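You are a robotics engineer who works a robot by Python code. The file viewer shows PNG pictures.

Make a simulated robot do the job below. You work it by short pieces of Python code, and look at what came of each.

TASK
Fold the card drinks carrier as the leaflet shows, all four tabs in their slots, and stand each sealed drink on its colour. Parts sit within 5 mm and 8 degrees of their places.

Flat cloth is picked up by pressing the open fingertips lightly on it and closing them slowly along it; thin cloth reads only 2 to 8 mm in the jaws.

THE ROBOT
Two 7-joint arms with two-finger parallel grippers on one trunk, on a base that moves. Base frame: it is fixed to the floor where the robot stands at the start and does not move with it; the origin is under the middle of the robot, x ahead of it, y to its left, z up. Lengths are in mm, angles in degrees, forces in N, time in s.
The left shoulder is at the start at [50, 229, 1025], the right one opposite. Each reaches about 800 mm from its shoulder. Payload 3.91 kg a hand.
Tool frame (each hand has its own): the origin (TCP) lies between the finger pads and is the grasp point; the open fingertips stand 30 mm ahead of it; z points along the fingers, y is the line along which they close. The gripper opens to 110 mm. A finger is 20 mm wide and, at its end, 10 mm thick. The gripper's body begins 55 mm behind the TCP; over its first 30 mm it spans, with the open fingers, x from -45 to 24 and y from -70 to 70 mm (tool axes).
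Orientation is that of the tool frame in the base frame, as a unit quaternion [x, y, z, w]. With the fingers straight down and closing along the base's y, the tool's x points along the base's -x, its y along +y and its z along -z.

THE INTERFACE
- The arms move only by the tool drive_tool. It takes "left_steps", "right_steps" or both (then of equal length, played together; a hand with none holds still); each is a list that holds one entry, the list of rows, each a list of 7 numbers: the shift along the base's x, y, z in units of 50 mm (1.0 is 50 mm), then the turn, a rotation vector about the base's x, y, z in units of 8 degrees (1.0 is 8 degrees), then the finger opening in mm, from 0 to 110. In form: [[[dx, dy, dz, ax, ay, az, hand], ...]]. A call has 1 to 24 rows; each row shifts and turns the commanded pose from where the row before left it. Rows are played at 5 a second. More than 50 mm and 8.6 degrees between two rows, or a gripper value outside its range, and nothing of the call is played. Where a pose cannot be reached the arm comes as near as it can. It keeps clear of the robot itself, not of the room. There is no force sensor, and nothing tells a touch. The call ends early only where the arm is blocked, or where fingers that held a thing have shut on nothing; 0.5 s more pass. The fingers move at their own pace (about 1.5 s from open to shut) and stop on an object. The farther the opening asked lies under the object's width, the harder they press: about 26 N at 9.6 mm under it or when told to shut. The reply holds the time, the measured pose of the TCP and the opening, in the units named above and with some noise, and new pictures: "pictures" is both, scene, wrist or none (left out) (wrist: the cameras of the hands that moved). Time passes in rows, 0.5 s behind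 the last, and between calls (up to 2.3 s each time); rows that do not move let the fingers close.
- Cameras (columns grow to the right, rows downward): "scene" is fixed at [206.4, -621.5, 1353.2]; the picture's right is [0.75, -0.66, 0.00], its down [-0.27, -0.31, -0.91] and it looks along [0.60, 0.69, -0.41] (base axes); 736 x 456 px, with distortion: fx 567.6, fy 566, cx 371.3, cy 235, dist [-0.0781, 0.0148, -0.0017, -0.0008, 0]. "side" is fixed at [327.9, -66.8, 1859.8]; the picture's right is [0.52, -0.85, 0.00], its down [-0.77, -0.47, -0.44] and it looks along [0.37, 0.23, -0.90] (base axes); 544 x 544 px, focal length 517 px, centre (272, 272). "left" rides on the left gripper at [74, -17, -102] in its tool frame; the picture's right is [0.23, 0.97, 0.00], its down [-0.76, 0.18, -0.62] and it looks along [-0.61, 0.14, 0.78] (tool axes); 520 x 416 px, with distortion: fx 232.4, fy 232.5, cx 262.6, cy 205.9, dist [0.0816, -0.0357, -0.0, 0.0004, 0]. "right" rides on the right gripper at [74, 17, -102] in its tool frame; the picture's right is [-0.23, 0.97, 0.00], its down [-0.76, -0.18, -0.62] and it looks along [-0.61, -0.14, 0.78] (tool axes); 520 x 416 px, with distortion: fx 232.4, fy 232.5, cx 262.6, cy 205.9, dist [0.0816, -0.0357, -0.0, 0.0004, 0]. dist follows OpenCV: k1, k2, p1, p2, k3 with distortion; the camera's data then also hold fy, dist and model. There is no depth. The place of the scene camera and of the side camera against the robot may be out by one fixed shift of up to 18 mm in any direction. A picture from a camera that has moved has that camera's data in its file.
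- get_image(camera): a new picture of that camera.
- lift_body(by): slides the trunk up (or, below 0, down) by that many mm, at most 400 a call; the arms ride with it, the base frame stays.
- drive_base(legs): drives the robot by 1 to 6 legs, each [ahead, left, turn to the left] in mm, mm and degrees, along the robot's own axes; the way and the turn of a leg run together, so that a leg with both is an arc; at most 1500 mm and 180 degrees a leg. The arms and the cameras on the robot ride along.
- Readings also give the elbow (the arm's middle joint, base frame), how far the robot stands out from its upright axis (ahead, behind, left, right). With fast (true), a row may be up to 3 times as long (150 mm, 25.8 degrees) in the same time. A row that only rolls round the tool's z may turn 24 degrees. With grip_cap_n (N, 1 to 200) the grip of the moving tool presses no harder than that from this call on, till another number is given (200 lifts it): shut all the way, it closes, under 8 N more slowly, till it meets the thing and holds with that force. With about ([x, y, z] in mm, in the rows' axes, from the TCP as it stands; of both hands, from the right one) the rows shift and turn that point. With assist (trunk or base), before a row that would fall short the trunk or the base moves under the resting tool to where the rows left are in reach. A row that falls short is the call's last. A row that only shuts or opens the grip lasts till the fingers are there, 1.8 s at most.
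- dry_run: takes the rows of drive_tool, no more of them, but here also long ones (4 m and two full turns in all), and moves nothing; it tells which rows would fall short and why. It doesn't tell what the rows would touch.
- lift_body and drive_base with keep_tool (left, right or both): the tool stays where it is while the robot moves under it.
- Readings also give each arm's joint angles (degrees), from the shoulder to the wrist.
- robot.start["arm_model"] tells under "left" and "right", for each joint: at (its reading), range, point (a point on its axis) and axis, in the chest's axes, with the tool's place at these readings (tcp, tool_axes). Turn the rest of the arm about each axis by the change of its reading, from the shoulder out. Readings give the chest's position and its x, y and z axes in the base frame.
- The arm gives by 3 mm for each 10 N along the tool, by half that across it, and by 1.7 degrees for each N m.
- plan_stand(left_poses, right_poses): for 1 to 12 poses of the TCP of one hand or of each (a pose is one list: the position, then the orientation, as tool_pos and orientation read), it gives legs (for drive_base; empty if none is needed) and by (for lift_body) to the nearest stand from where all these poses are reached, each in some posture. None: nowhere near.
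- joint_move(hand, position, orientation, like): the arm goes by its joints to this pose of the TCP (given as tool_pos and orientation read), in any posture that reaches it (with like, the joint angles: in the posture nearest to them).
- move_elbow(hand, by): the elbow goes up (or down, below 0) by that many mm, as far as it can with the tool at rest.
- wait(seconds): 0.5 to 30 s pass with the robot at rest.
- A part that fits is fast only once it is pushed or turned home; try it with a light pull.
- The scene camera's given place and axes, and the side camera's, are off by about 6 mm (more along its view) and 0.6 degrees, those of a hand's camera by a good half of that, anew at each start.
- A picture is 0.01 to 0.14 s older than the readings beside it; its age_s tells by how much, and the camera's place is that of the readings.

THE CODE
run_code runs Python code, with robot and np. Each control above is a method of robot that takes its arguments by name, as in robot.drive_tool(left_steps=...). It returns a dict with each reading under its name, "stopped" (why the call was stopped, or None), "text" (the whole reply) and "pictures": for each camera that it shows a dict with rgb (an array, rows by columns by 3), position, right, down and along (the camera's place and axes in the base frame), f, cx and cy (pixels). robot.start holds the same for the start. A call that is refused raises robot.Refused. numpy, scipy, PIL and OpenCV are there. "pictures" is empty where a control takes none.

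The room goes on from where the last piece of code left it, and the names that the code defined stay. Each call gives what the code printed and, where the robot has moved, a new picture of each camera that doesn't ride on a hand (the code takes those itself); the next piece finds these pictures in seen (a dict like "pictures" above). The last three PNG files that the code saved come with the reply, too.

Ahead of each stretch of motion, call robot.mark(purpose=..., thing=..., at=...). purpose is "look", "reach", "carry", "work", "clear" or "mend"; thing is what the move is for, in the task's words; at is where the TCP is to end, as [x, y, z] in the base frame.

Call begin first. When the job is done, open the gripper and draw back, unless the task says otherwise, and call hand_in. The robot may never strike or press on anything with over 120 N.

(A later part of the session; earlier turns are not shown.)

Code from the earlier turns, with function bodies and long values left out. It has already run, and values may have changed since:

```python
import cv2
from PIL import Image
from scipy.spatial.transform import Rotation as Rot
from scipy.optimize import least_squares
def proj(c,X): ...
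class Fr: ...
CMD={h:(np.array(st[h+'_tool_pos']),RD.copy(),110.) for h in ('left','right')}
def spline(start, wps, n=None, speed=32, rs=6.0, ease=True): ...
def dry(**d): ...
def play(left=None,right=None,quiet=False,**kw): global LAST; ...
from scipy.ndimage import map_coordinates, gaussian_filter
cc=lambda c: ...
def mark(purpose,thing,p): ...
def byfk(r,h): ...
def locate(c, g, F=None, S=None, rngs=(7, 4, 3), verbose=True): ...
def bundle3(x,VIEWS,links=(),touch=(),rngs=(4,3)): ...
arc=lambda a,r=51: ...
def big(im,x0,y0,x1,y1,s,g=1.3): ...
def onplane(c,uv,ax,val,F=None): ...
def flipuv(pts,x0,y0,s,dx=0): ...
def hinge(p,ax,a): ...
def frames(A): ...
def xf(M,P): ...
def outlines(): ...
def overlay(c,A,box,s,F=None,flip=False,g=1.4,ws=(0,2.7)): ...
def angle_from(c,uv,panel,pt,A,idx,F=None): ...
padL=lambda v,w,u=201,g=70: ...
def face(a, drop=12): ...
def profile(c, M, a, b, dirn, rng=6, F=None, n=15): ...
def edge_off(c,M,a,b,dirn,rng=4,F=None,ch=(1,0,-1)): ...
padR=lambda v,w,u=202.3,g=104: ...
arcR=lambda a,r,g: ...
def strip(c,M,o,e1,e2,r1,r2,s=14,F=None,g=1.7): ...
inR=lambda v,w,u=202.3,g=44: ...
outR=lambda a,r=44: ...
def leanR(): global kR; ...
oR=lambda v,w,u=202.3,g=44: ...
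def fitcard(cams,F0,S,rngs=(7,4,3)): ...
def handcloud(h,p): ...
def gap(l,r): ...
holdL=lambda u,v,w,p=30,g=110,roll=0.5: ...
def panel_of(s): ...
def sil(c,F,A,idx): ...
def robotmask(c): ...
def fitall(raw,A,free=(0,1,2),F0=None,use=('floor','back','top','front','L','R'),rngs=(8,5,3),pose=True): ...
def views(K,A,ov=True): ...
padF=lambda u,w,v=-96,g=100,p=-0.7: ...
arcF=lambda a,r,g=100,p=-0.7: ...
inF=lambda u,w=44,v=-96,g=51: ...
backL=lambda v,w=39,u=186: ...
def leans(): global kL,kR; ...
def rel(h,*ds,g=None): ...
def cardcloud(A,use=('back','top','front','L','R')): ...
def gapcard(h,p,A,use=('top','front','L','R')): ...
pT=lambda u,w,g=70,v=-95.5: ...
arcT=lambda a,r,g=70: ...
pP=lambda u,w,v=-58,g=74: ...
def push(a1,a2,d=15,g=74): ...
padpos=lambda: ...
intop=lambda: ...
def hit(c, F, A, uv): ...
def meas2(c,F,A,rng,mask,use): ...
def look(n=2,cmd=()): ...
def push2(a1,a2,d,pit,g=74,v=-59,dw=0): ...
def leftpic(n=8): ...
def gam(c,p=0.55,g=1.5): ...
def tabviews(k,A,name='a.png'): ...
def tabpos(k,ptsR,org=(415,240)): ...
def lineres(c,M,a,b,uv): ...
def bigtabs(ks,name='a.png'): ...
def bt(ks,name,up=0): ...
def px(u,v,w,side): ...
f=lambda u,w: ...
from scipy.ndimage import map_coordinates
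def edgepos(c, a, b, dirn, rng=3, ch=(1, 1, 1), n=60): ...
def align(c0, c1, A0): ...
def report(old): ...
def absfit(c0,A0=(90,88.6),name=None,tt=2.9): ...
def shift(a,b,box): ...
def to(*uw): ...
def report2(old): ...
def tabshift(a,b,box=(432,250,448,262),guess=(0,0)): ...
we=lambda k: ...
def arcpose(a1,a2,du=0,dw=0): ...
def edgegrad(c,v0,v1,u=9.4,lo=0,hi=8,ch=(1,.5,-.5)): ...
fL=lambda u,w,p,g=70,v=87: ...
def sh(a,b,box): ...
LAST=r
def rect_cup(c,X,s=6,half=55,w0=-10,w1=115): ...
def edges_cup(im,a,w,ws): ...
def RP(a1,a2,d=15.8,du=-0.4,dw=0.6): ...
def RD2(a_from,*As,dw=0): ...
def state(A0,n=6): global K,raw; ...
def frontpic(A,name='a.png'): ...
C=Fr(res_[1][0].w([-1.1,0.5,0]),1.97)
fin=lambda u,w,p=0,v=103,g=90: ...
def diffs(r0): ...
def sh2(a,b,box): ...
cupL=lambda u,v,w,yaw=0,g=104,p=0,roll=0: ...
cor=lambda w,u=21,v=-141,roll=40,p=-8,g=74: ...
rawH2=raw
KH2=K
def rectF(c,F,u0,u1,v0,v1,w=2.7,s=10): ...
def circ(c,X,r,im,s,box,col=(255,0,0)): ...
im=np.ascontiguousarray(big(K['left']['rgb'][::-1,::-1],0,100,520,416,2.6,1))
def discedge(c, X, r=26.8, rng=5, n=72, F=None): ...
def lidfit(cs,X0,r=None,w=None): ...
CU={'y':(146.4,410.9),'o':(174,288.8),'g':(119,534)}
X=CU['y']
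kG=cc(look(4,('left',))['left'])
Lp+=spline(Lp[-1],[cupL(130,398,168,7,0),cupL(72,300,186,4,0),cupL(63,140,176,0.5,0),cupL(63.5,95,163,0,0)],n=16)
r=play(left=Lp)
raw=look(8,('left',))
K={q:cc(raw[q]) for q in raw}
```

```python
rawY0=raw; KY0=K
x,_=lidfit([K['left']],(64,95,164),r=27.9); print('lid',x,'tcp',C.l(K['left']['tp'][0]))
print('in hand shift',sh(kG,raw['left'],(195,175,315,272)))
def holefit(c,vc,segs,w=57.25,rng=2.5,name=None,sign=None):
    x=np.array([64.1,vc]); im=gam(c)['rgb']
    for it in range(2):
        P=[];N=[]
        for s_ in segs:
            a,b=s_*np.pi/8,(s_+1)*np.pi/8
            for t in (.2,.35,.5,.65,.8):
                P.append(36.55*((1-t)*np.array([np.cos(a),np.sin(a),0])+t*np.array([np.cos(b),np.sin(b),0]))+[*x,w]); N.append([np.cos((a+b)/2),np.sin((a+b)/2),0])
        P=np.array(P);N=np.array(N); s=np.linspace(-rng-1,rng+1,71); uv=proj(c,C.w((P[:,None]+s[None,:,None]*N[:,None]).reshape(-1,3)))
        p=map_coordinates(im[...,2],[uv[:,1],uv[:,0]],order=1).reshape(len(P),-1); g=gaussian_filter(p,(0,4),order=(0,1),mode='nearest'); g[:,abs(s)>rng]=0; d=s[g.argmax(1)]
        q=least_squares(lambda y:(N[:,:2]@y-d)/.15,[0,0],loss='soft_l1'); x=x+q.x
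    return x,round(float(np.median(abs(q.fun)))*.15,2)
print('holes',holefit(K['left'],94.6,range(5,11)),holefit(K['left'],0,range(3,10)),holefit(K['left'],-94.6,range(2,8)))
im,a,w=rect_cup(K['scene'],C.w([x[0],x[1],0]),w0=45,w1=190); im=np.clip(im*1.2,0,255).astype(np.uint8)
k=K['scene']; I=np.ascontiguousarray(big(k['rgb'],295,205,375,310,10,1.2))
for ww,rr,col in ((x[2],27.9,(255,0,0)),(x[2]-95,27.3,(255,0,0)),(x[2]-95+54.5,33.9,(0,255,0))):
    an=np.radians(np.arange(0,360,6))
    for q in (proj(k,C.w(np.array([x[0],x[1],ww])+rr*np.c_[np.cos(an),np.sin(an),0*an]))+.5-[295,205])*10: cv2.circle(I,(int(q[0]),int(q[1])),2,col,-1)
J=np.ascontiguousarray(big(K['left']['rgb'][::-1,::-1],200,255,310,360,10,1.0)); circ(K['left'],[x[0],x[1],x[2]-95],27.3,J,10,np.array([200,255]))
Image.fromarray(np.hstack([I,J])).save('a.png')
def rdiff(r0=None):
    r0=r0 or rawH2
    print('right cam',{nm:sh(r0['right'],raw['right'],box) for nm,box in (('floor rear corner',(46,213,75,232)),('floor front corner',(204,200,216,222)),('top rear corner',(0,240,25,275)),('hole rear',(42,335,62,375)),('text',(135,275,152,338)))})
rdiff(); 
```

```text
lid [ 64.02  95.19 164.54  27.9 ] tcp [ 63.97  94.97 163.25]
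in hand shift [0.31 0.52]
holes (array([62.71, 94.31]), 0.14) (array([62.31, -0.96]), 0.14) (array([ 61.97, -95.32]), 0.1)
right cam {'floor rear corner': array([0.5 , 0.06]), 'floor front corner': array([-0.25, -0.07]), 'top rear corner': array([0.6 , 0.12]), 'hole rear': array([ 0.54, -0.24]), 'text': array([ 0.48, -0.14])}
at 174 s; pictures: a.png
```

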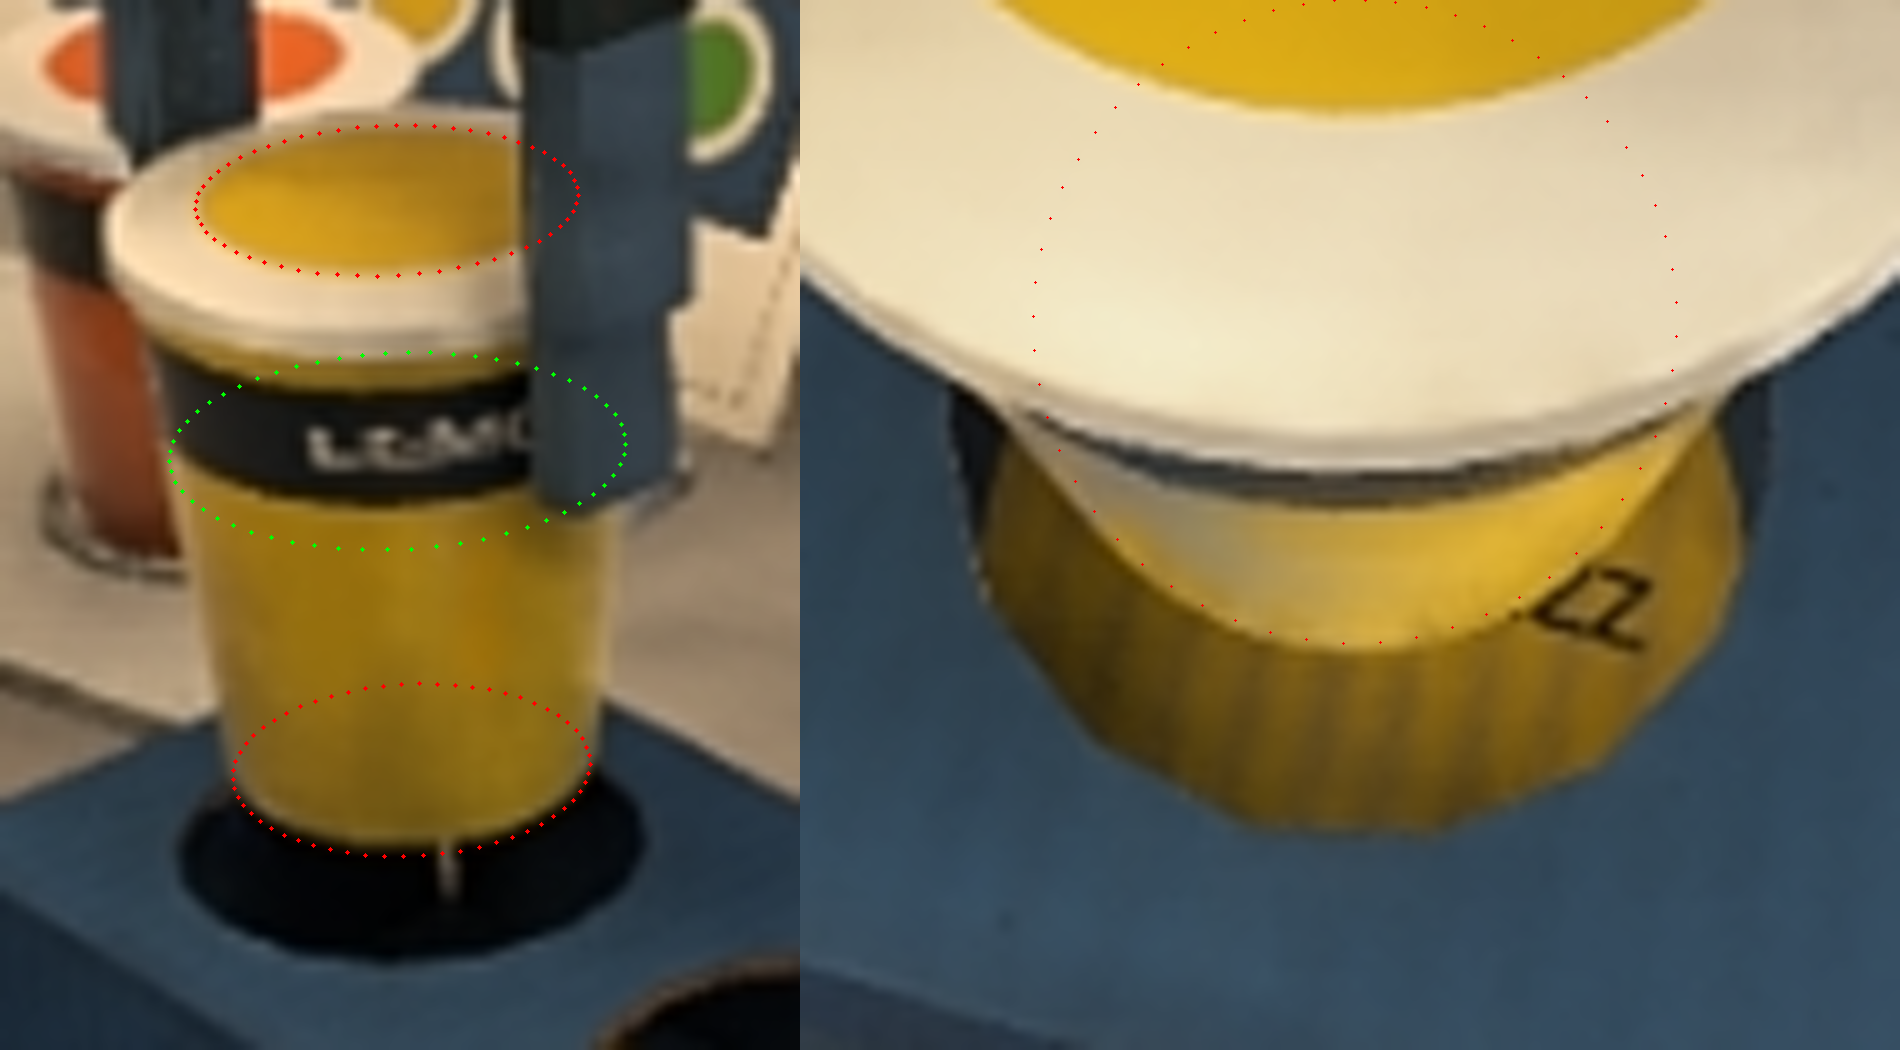

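```python
Lp=spline(CMD['left'],[cupL(62.4,94.2,125,0,0,-0.6),cupL(61.5,94.1,98,0,0,-0.9)],n=7)
r=play(left=Lp)
def cupstate(vc,w,n=8,name='a.png',ref=None):
    global raw,K
    raw=look(n,('left',)); K={q:cc(raw[q]) for q in raw}
    x,_=lidfit([K['left']],(62,vc,w+1.3),r=27.9); print('lid',x,'tcp',C.l(K['left']['tp'][0]))
    if ref is not None: print('in hand: lid',sh(ref,raw['left'],(195,175,315,272)),'front edge',sh(ref,raw['left'],(225,288,285,308)))
    print('hole',holefit(K['left'],vc,range(6,10)))
    Image.fromarray(big(gam(K['left'],0.7,1.2)['rgb'][::-1,::-1],140,255,400,400,7,1.0)).save(name); rdiff(); return x
x=cupstate(94.6,98,ref=rawY0['left']); print(holefit(K['left'],0,range(3,10)))
```

```text
left tcp [61.75 93.04 97.05] err [ 0.25 -1.06 -0.95] rot [-0.33  0.02  0.32] grip 82.0 q [ 120.   22. -102.  103.  -62.   84. -107.]
right tcp [ -21.31 -157.56   90.35] err [-1.12 -1.18  2.98] rot [ 0.21 -0.7   0.03] grip 73.4 q [ 124.   86. -109.  134.  -47.   72.  -43.]
t 175.6 stopped None chest [279.3, -74.3, 1025.9]
lid [61.87 94.26 98.43 27.9 ] tcp [61.54 93.95 97.67]
in hand: lid [0.09 0.09] front edge [-0.24  0.48]
hole (array([65.71, 87.29]), 1.34)
right cam {'floor rear corner': array([0.51, 0.05]), 'floor front corner': array([-0.27, -0.12]), 'top rear corner': array([0.63, 0.15]), 'hole rear': array([ 0.6 , -0.21]), 'text': array([ 0.54, -0.13])}
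(array([61.97, -1.02]), 0.15)
at 176 s; pictures: scene, side, a.png
```

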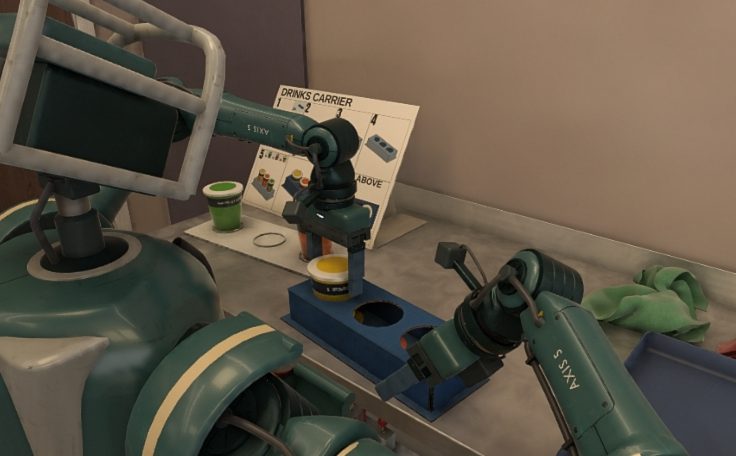

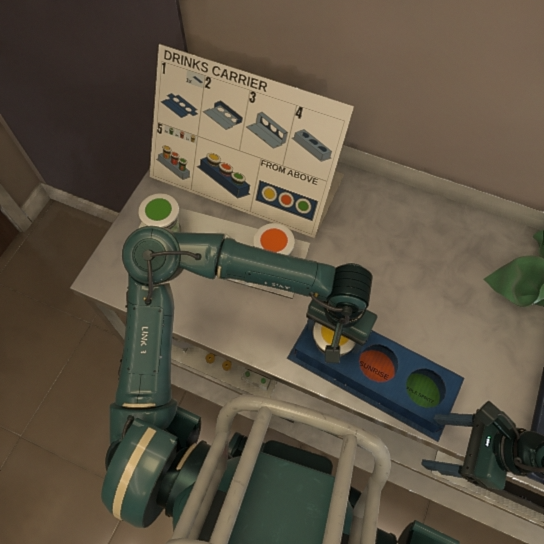

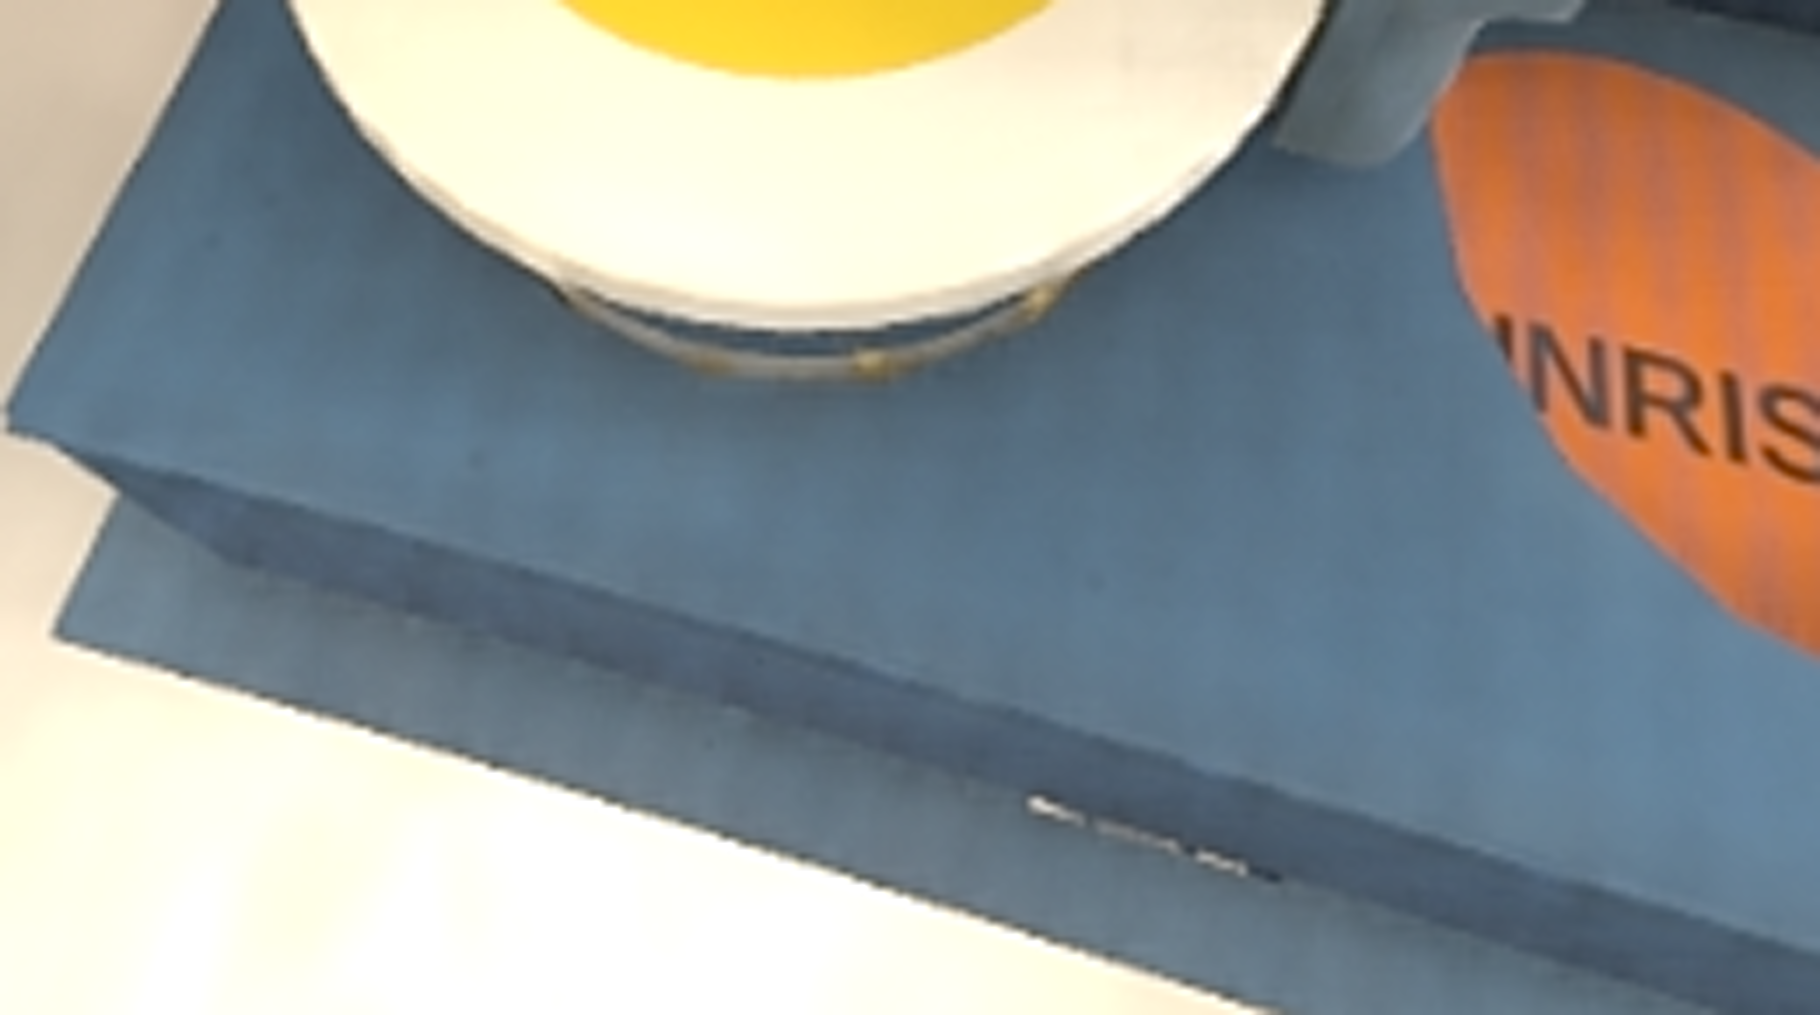

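```python
rawY1=raw; KY1=K
def polar(c,X,w,r0=29,r1=42,a0=145,a1=235,s=30):
    a=np.radians(np.linspace(a0,a1,1500)); rr=r0+(np.arange((r1-r0)*s)+.5)/s
    P=np.stack(np.broadcast_arrays(X[0]+rr[:,None]*np.cos(a),X[1]+rr[:,None]*np.sin(a),w),-1); uv=proj(c,C.w(P.reshape(-1,3))).reshape(len(rr),len(a),2).astype(np.float32)
    im=np.clip(cv2.remap(gam(c,.7,1.4)['rgb'].astype(np.float32),uv[...,0],uv[...,1],cv2.INTER_CUBIC),0,255).astype(np.uint8)
    for q in range(r0,r1):
        y=(q-r0)*s
        for x0 in (0,500,1000): cv2.line(im,(x0,y),(x0+15,y),(255,0,0),1)
        cv2.putText(im,str(q),(18,y+5),0,.5,(255,0,0))
    return im
k0=dict(K['left']); k0['rgb']=rawY0['left']['rgb']*0.75
Image.fromarray(np.vstack([polar(K['left'],(61.25,94.26),57.25),polar(k0,(61.25,94.26),57.25)])).save('p.png')
print(C.l(K['left']['position']))
```

```text
[ -8.99  75.92 201.23]
at 176 s; pictures: p.png
```

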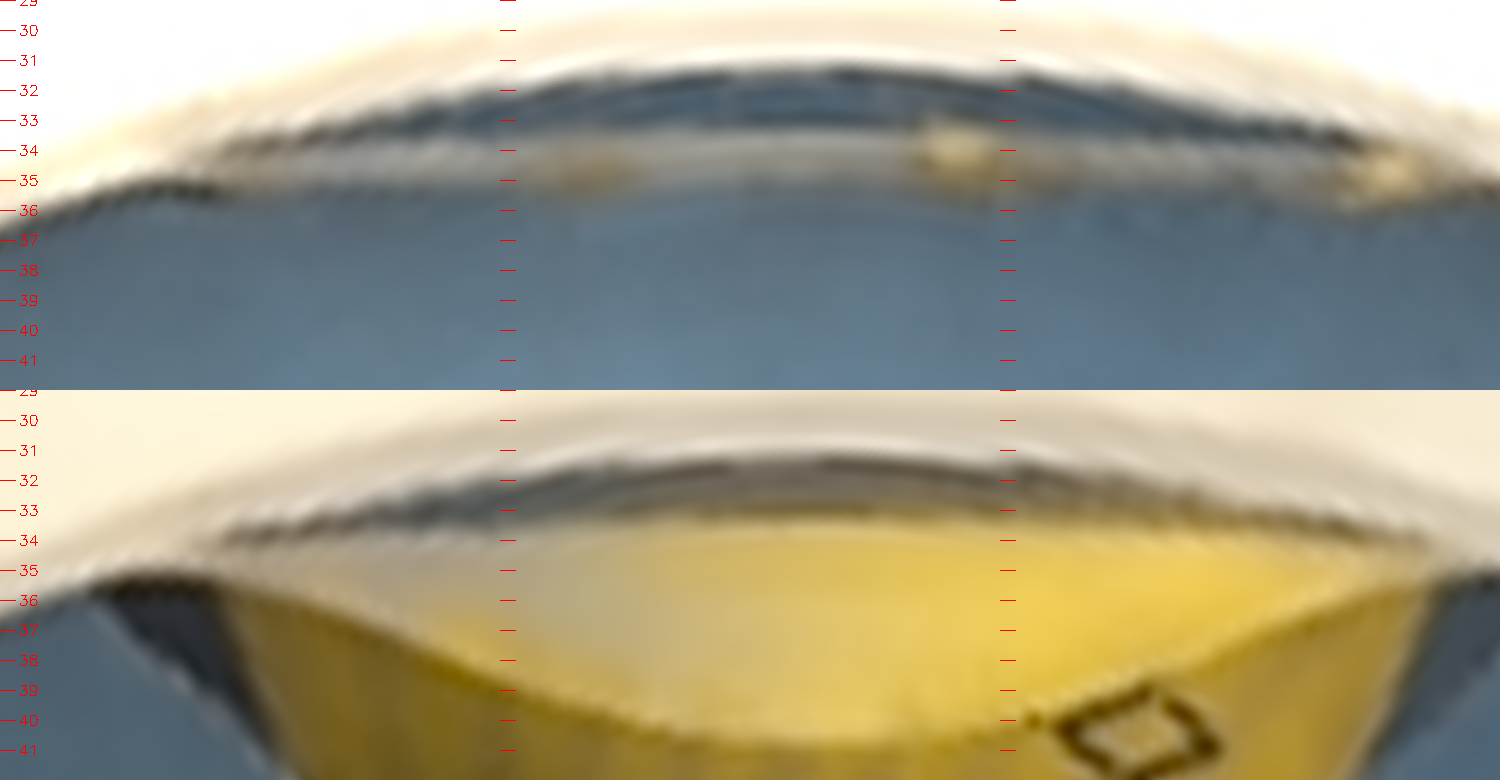

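```python
Lp=[cupL(60.6,94.1,97.6,0,0,-0.9),cupL(60.5,94.1,96.7,0,0,-0.9),cupL(60.5,94.1,95.8,0,0,-0.9)]
r=play(left=Lp)
x=cupstate(94.6,96,ref=rawY1['left']); print(holefit(K['left'],0,range(3,10)))
Image.fromarray(np.vstack([polar(KY1['left'],(61.25,94.26),57.25),polar(K['left'],(x[0]-.62,x[1]),57.25)])).save('p2.png'); rawY2=raw; KY2=K
```

```text
left tcp [61.98 93.83 95.65] err [ 1.48 -0.27 -0.15] rot [-0.33 -0.09  0.32] grip 82.0 q [ 120.   22. -102.  104.  -62.   84. -107.]
right tcp [ -21.31 -157.56   90.35] err [-1.12 -1.18  2.98] rot [ 0.21 -0.7   0.03] grip 73.4 q [ 124.   86. -109.  134.  -47.   72.  -43.]
t 177.1 stopped None chest [279.3, -74.4, 1025.9]
lid [61.24 94.76 96.72 27.9 ] tcp [60.97 94.46 95.86]
in hand: lid [-0.04  0.04] front edge [-0.01  0.02]
hole (array([66.12, 85.88]), 1.28)
right cam {'floor rear corner': array([0.47, 0.33]), 'floor front corner': array([-0.32, -0.14]), 'top rear corner': array([0.68, 0.58]), 'hole rear': array([0.99, 0.13]), 'text': array([ 0.72, -0.03])}
(array([61.82, -0.95]), 0.12)
at 177 s; pictures: scene, side, a.png, p2.png
```

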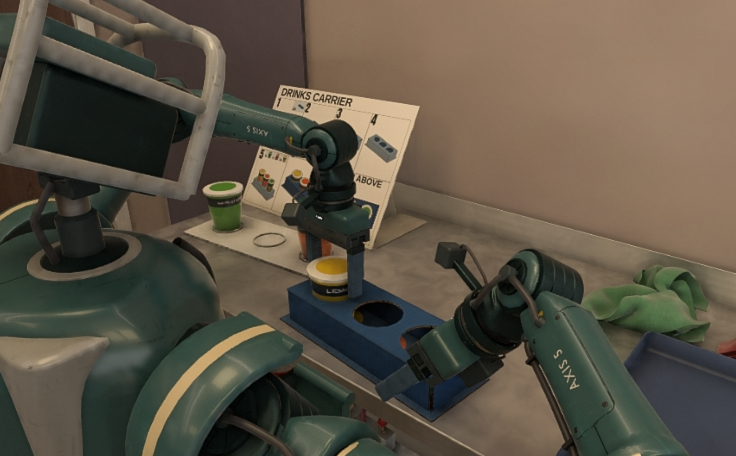

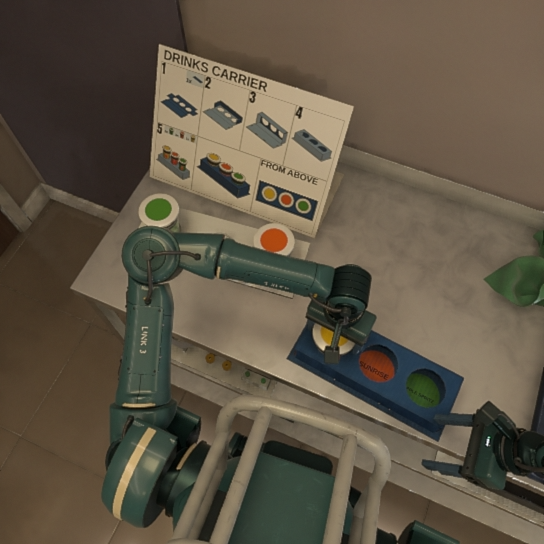

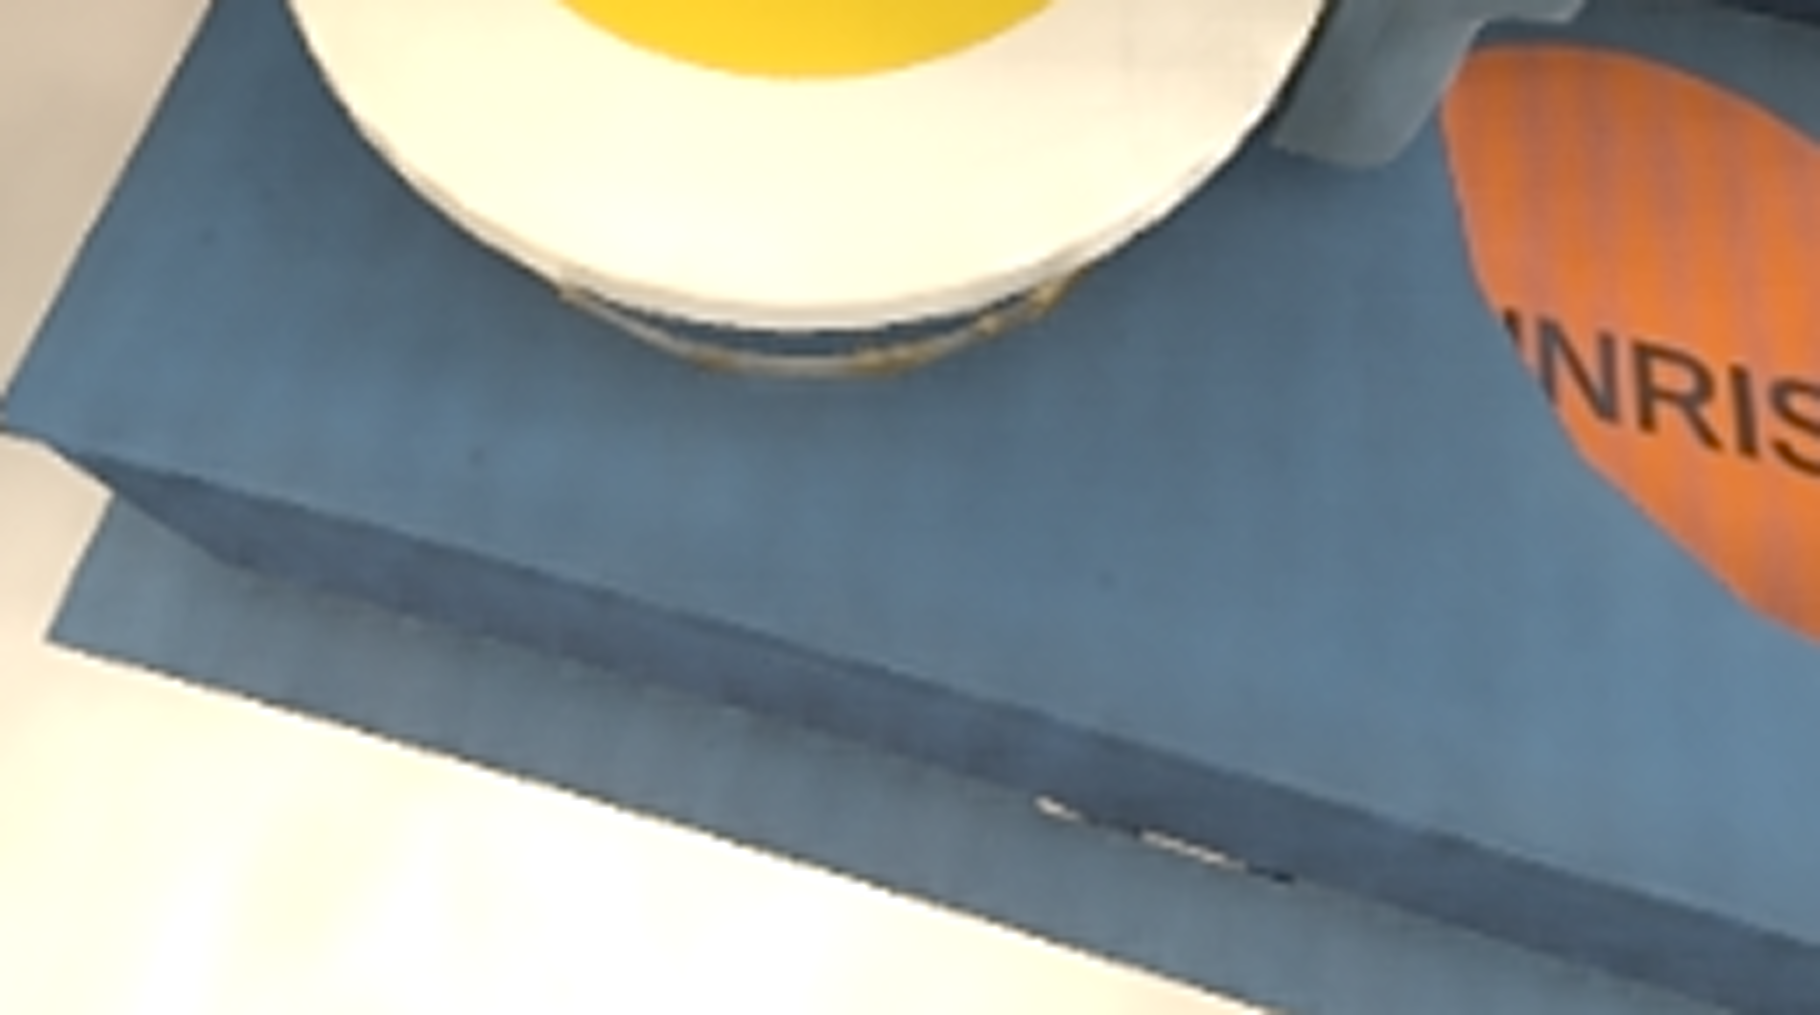

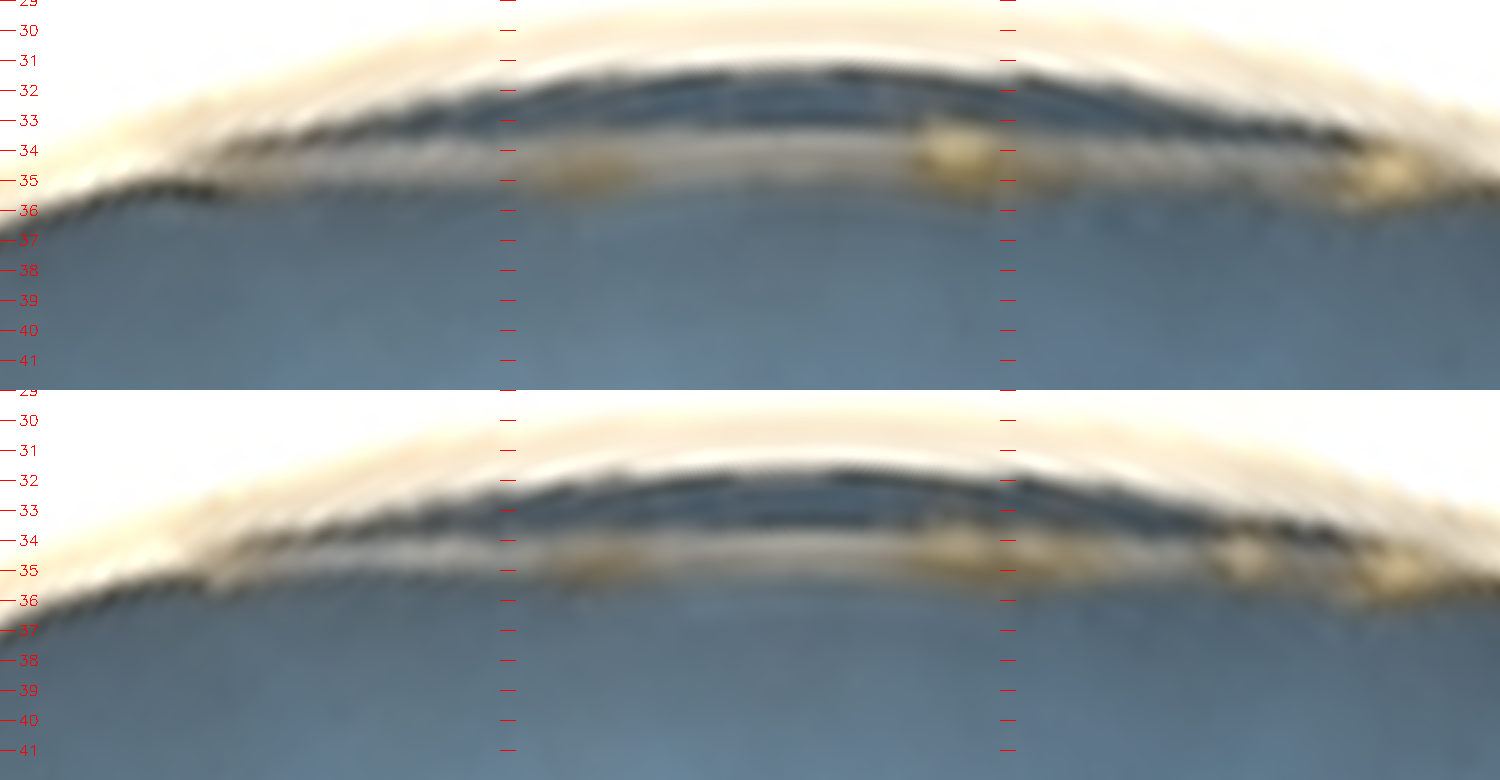

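```python
Image.fromarray(big(K['left']['rgb'][::-1,::-1],0,130,520,416,2.6,1.3)).save('l.png')
def dalign(c0,c1,groups,rot=True,sig=1.0):
    # groups: list of (card points, dof); dof: 'hand' static room, 'card' moves in its plane, 'top' also turns about the floor crease
    f=lambda c:(lambda g:g-gaussian_filter(g,(4,4,0)))(gaussian_filter(gam(c)['rgb'],(sig,sig,0))); g0,g1=f(c0),f(c1)
    smp=lambda g,uv: np.stack([map_coordinates(g[...,i],[uv[:,1],uv[:,0]],order=1,mode='nearest') for i in range(3)],1)
    ref=smp(g0,proj(c0,C.w(np.concatenate([P for P,_ in groups])))); t0=c0['tp'][0]
    def res(x):
        c=dict(c0); R=Rot.from_rotvec(C.R@np.radians(x[3:6])).as_matrix(); c['position']=t0+C.R@x[:3]+R@(c0['position']-t0)
        for kx in ('right','down','along'): c[kx]=R@c0[kx]
        Q=[]
        for P,kind in groups:
            if kind=='top': P=xf(hinge([116.5,0,1.35],[0,-1,0],x[9]),P)
            if kind!='room': P=(P-[64,0,0])@Rot.from_euler('z',x[8],degrees=True).as_matrix().T+[64+x[6],x[7],0]
            Q.append(P)
        return np.r_[(smp(g1,proj(c,C.w(np.concatenate(Q))))-ref).ravel(),x*np.r_[.5,.5,.5,[20 if rot else 500]*3,1,1,3,1]]
    x=least_squares(res,np.zeros(10)+.01,loss='soft_l1',f_scale=3,x_scale=[1,1,1,.3,.3,.3,1,1,.3,.5]).x
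    print('hand',x[:3],'rot',x[3:6],'card',x[6:9],'a1',round(x[9],2)); return x
def strip(a,b,wd=3,d=0.8):
    a,b=np.array(a,float),np.array(b,float); t=(b-a)/np.linalg.norm(b-a); n=np.cross(t,[0,0,1]); return (np.linspace(a,b,int(np.linalg.norm(b-a)/d))[:,None]+np.arange(-wd,wd+.01,d)[None,:,None]*n).reshape(-1,3)
def ringp(vc,a0,a1,r=36.3,w=57.25,uc=62.3):
    a=np.radians(np.arange(a0,a1,1.2)); rr=r+np.arange(-3,3.1,.75); return np.stack(np.broadcast_arrays(uc+rr[:,None]*np.cos(a),vc+rr[:,None]*np.sin(a),w),-1).reshape(-1,3)
def pixp(c,box,w):
    x0,y0,x1,y1=box; uv=np.array([519,415])-np.stack(np.meshgrid(np.arange(x0,x1),np.arange(y0,y1)),-1).reshape(-1,2); return onplane(c,uv,2,w)
grpY=lambda c:[(np.r_[ringp(-1,30,230),strip([12,150.5,57],[35,150.5,57]),strip([9.5,148,57],[9.5,20,57])],'top'),(np.r_[strip([-.5,160,2.7],[-.5,30,2.7]),strip([0,161.5,2.7],[11,161.5,2.7])],'card'),(pixp(c,(3,165,110,200),6),'room')]
dalign(KY1['left'],KY2['left'],grpY(KY1['left']));
```

```text
hand [-0.    0.23 -1.7 ] rot [-0.03  0.17  0.12] card [0.06 0.01 0.34] a1 -0.27
at 177 s; pictures: l.png
```

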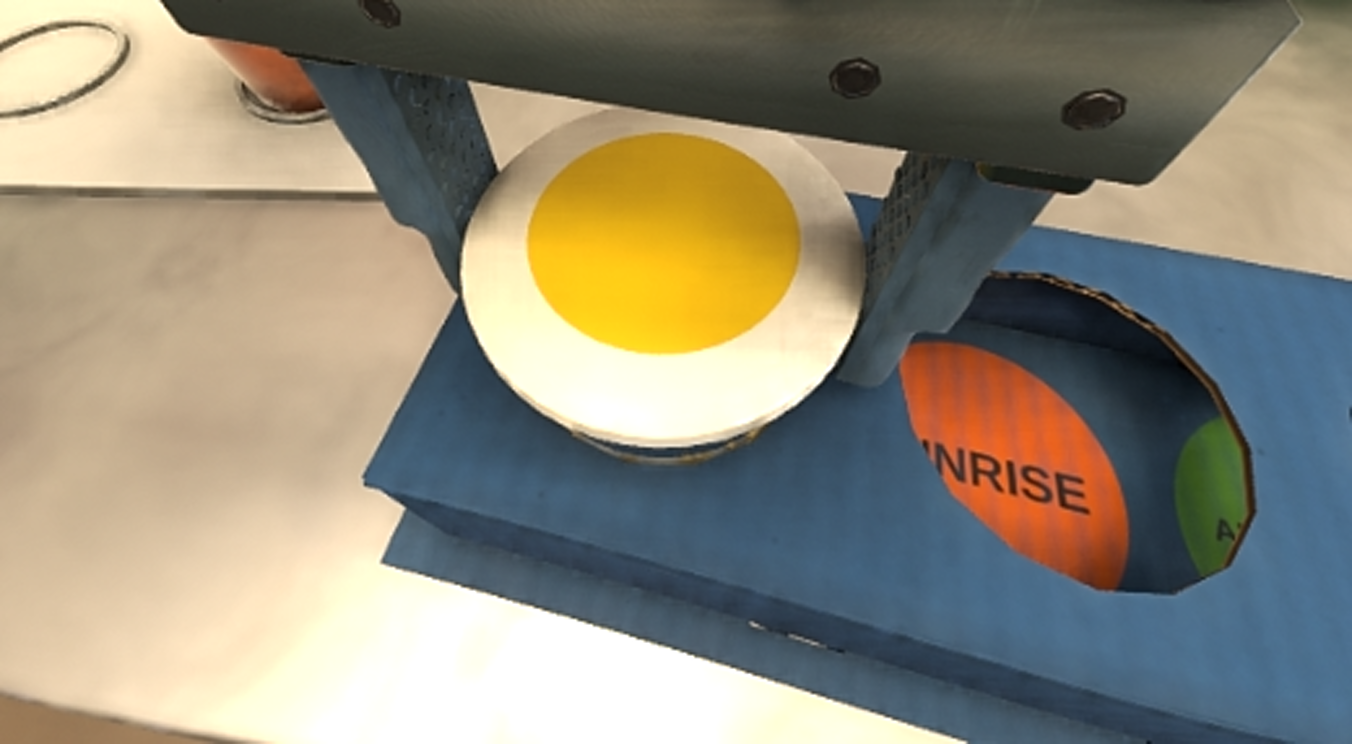

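```python
Rp=[cor(56.5,19.5),cor(59.5,20),cor(61.2,20.3),cor(61.2,20.3)]
Lp=[cupL(60.5,94.1,95.3,0,0,-0.9)]*4
mark('clear','top panel of the card carrier',Rp)
r=play(left=Lp,right=Rp,quiet=True)
x=cupstate(94.6,96,ref=rawY1['left']); KY3=K; rawY3=raw; dalign(KY2['left'],K['left'],grpY(KY2['left']))
mark('clear','yellow drink',[cupL(60.5,94.1,135)])
r=play(left=[cupL(60.5,94.1,95.3,0,96,-0.9)])
x=cupstate(94.6,96,ref=rawY1['left'],name='b.png'); KY4=K; rawY4=raw; dalign(KY2['left'],K['left'],grpY(KY2['left'])); rdiff(rawY3)
Image.fromarray(big(K['right']['rgb'][::-1,::-1],0,170,260,416,4,1.3)).save('c.png')
```

```text
lid [61.   94.53 95.59 27.9 ] tcp [60.69 94.19 94.8 ]
in hand: lid [-0.01  0.05] front edge [-0.06  0.02]
hole (array([66.27, 85.4 ]), 1.43)
right cam {'floor rear corner': array([1.73, 2.02]), 'floor front corner': array([-0.4 ,  0.41]), 'top rear corner': array([2.4 , 1.87]), 'hole rear': array([2.14, 0.61]), 'text': array([2.13, 0.25])}
hand [ 0.03 -0.   -0.83] rot [ 0.   -0.14  0.12] card [-0.39  0.04  0.57] a1 -1.09
left tcp [60.28 93.79 93.95] err [-0.22 -0.31 -1.35] rot [-0.33  0.02  0.32] grip 96.4 q [ 120.   22. -102.  104.  -62.   84. -107.]
right tcp [ -20.21 -157.59   94.05] err [-1.12 -1.22 -1.02] rot [-0.33  0.16  0.03] grip 73.7 q [ 124.   85. -108.  133.  -46.   73.  -42.]
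t 178.6 stopped None chest [281.1, -74.7, 1024.0]
lid [60.28 93.48 94.64 27.9 ] tcp [60.7  94.19 95.01]
in hand: lid [1.88 0.99] front edge [1.29 2.74]
hole (array([65.91, 84.5 ]), 0.91)
right cam {'floor rear corner': array([1.95, 2.11]), 'floor front corner': array([-0.37,  0.38]), 'top rear corner': array([2.48, 1.93]), 'hole rear': array([2.22, 0.57]), 'text': array([2.32, 0.16])}
hand [ 0.1  -0.05 -0.53] rot [-0.01 -0.2   0.11] card [-0.31 -0.01  0.58] a1 -1.1
right cam {'floor rear corner': array([0.21, 0.07]), 'floor front corner': array([-0.55, -0.02]), 'top rear corner': array([0.13, 0.02]), 'hole rear': array([ 0.11, -0.02]), 'text': array([ 0.21, -0.12])}
at 179 s; pictures: scene, side, a.png, b.png, c.png
```

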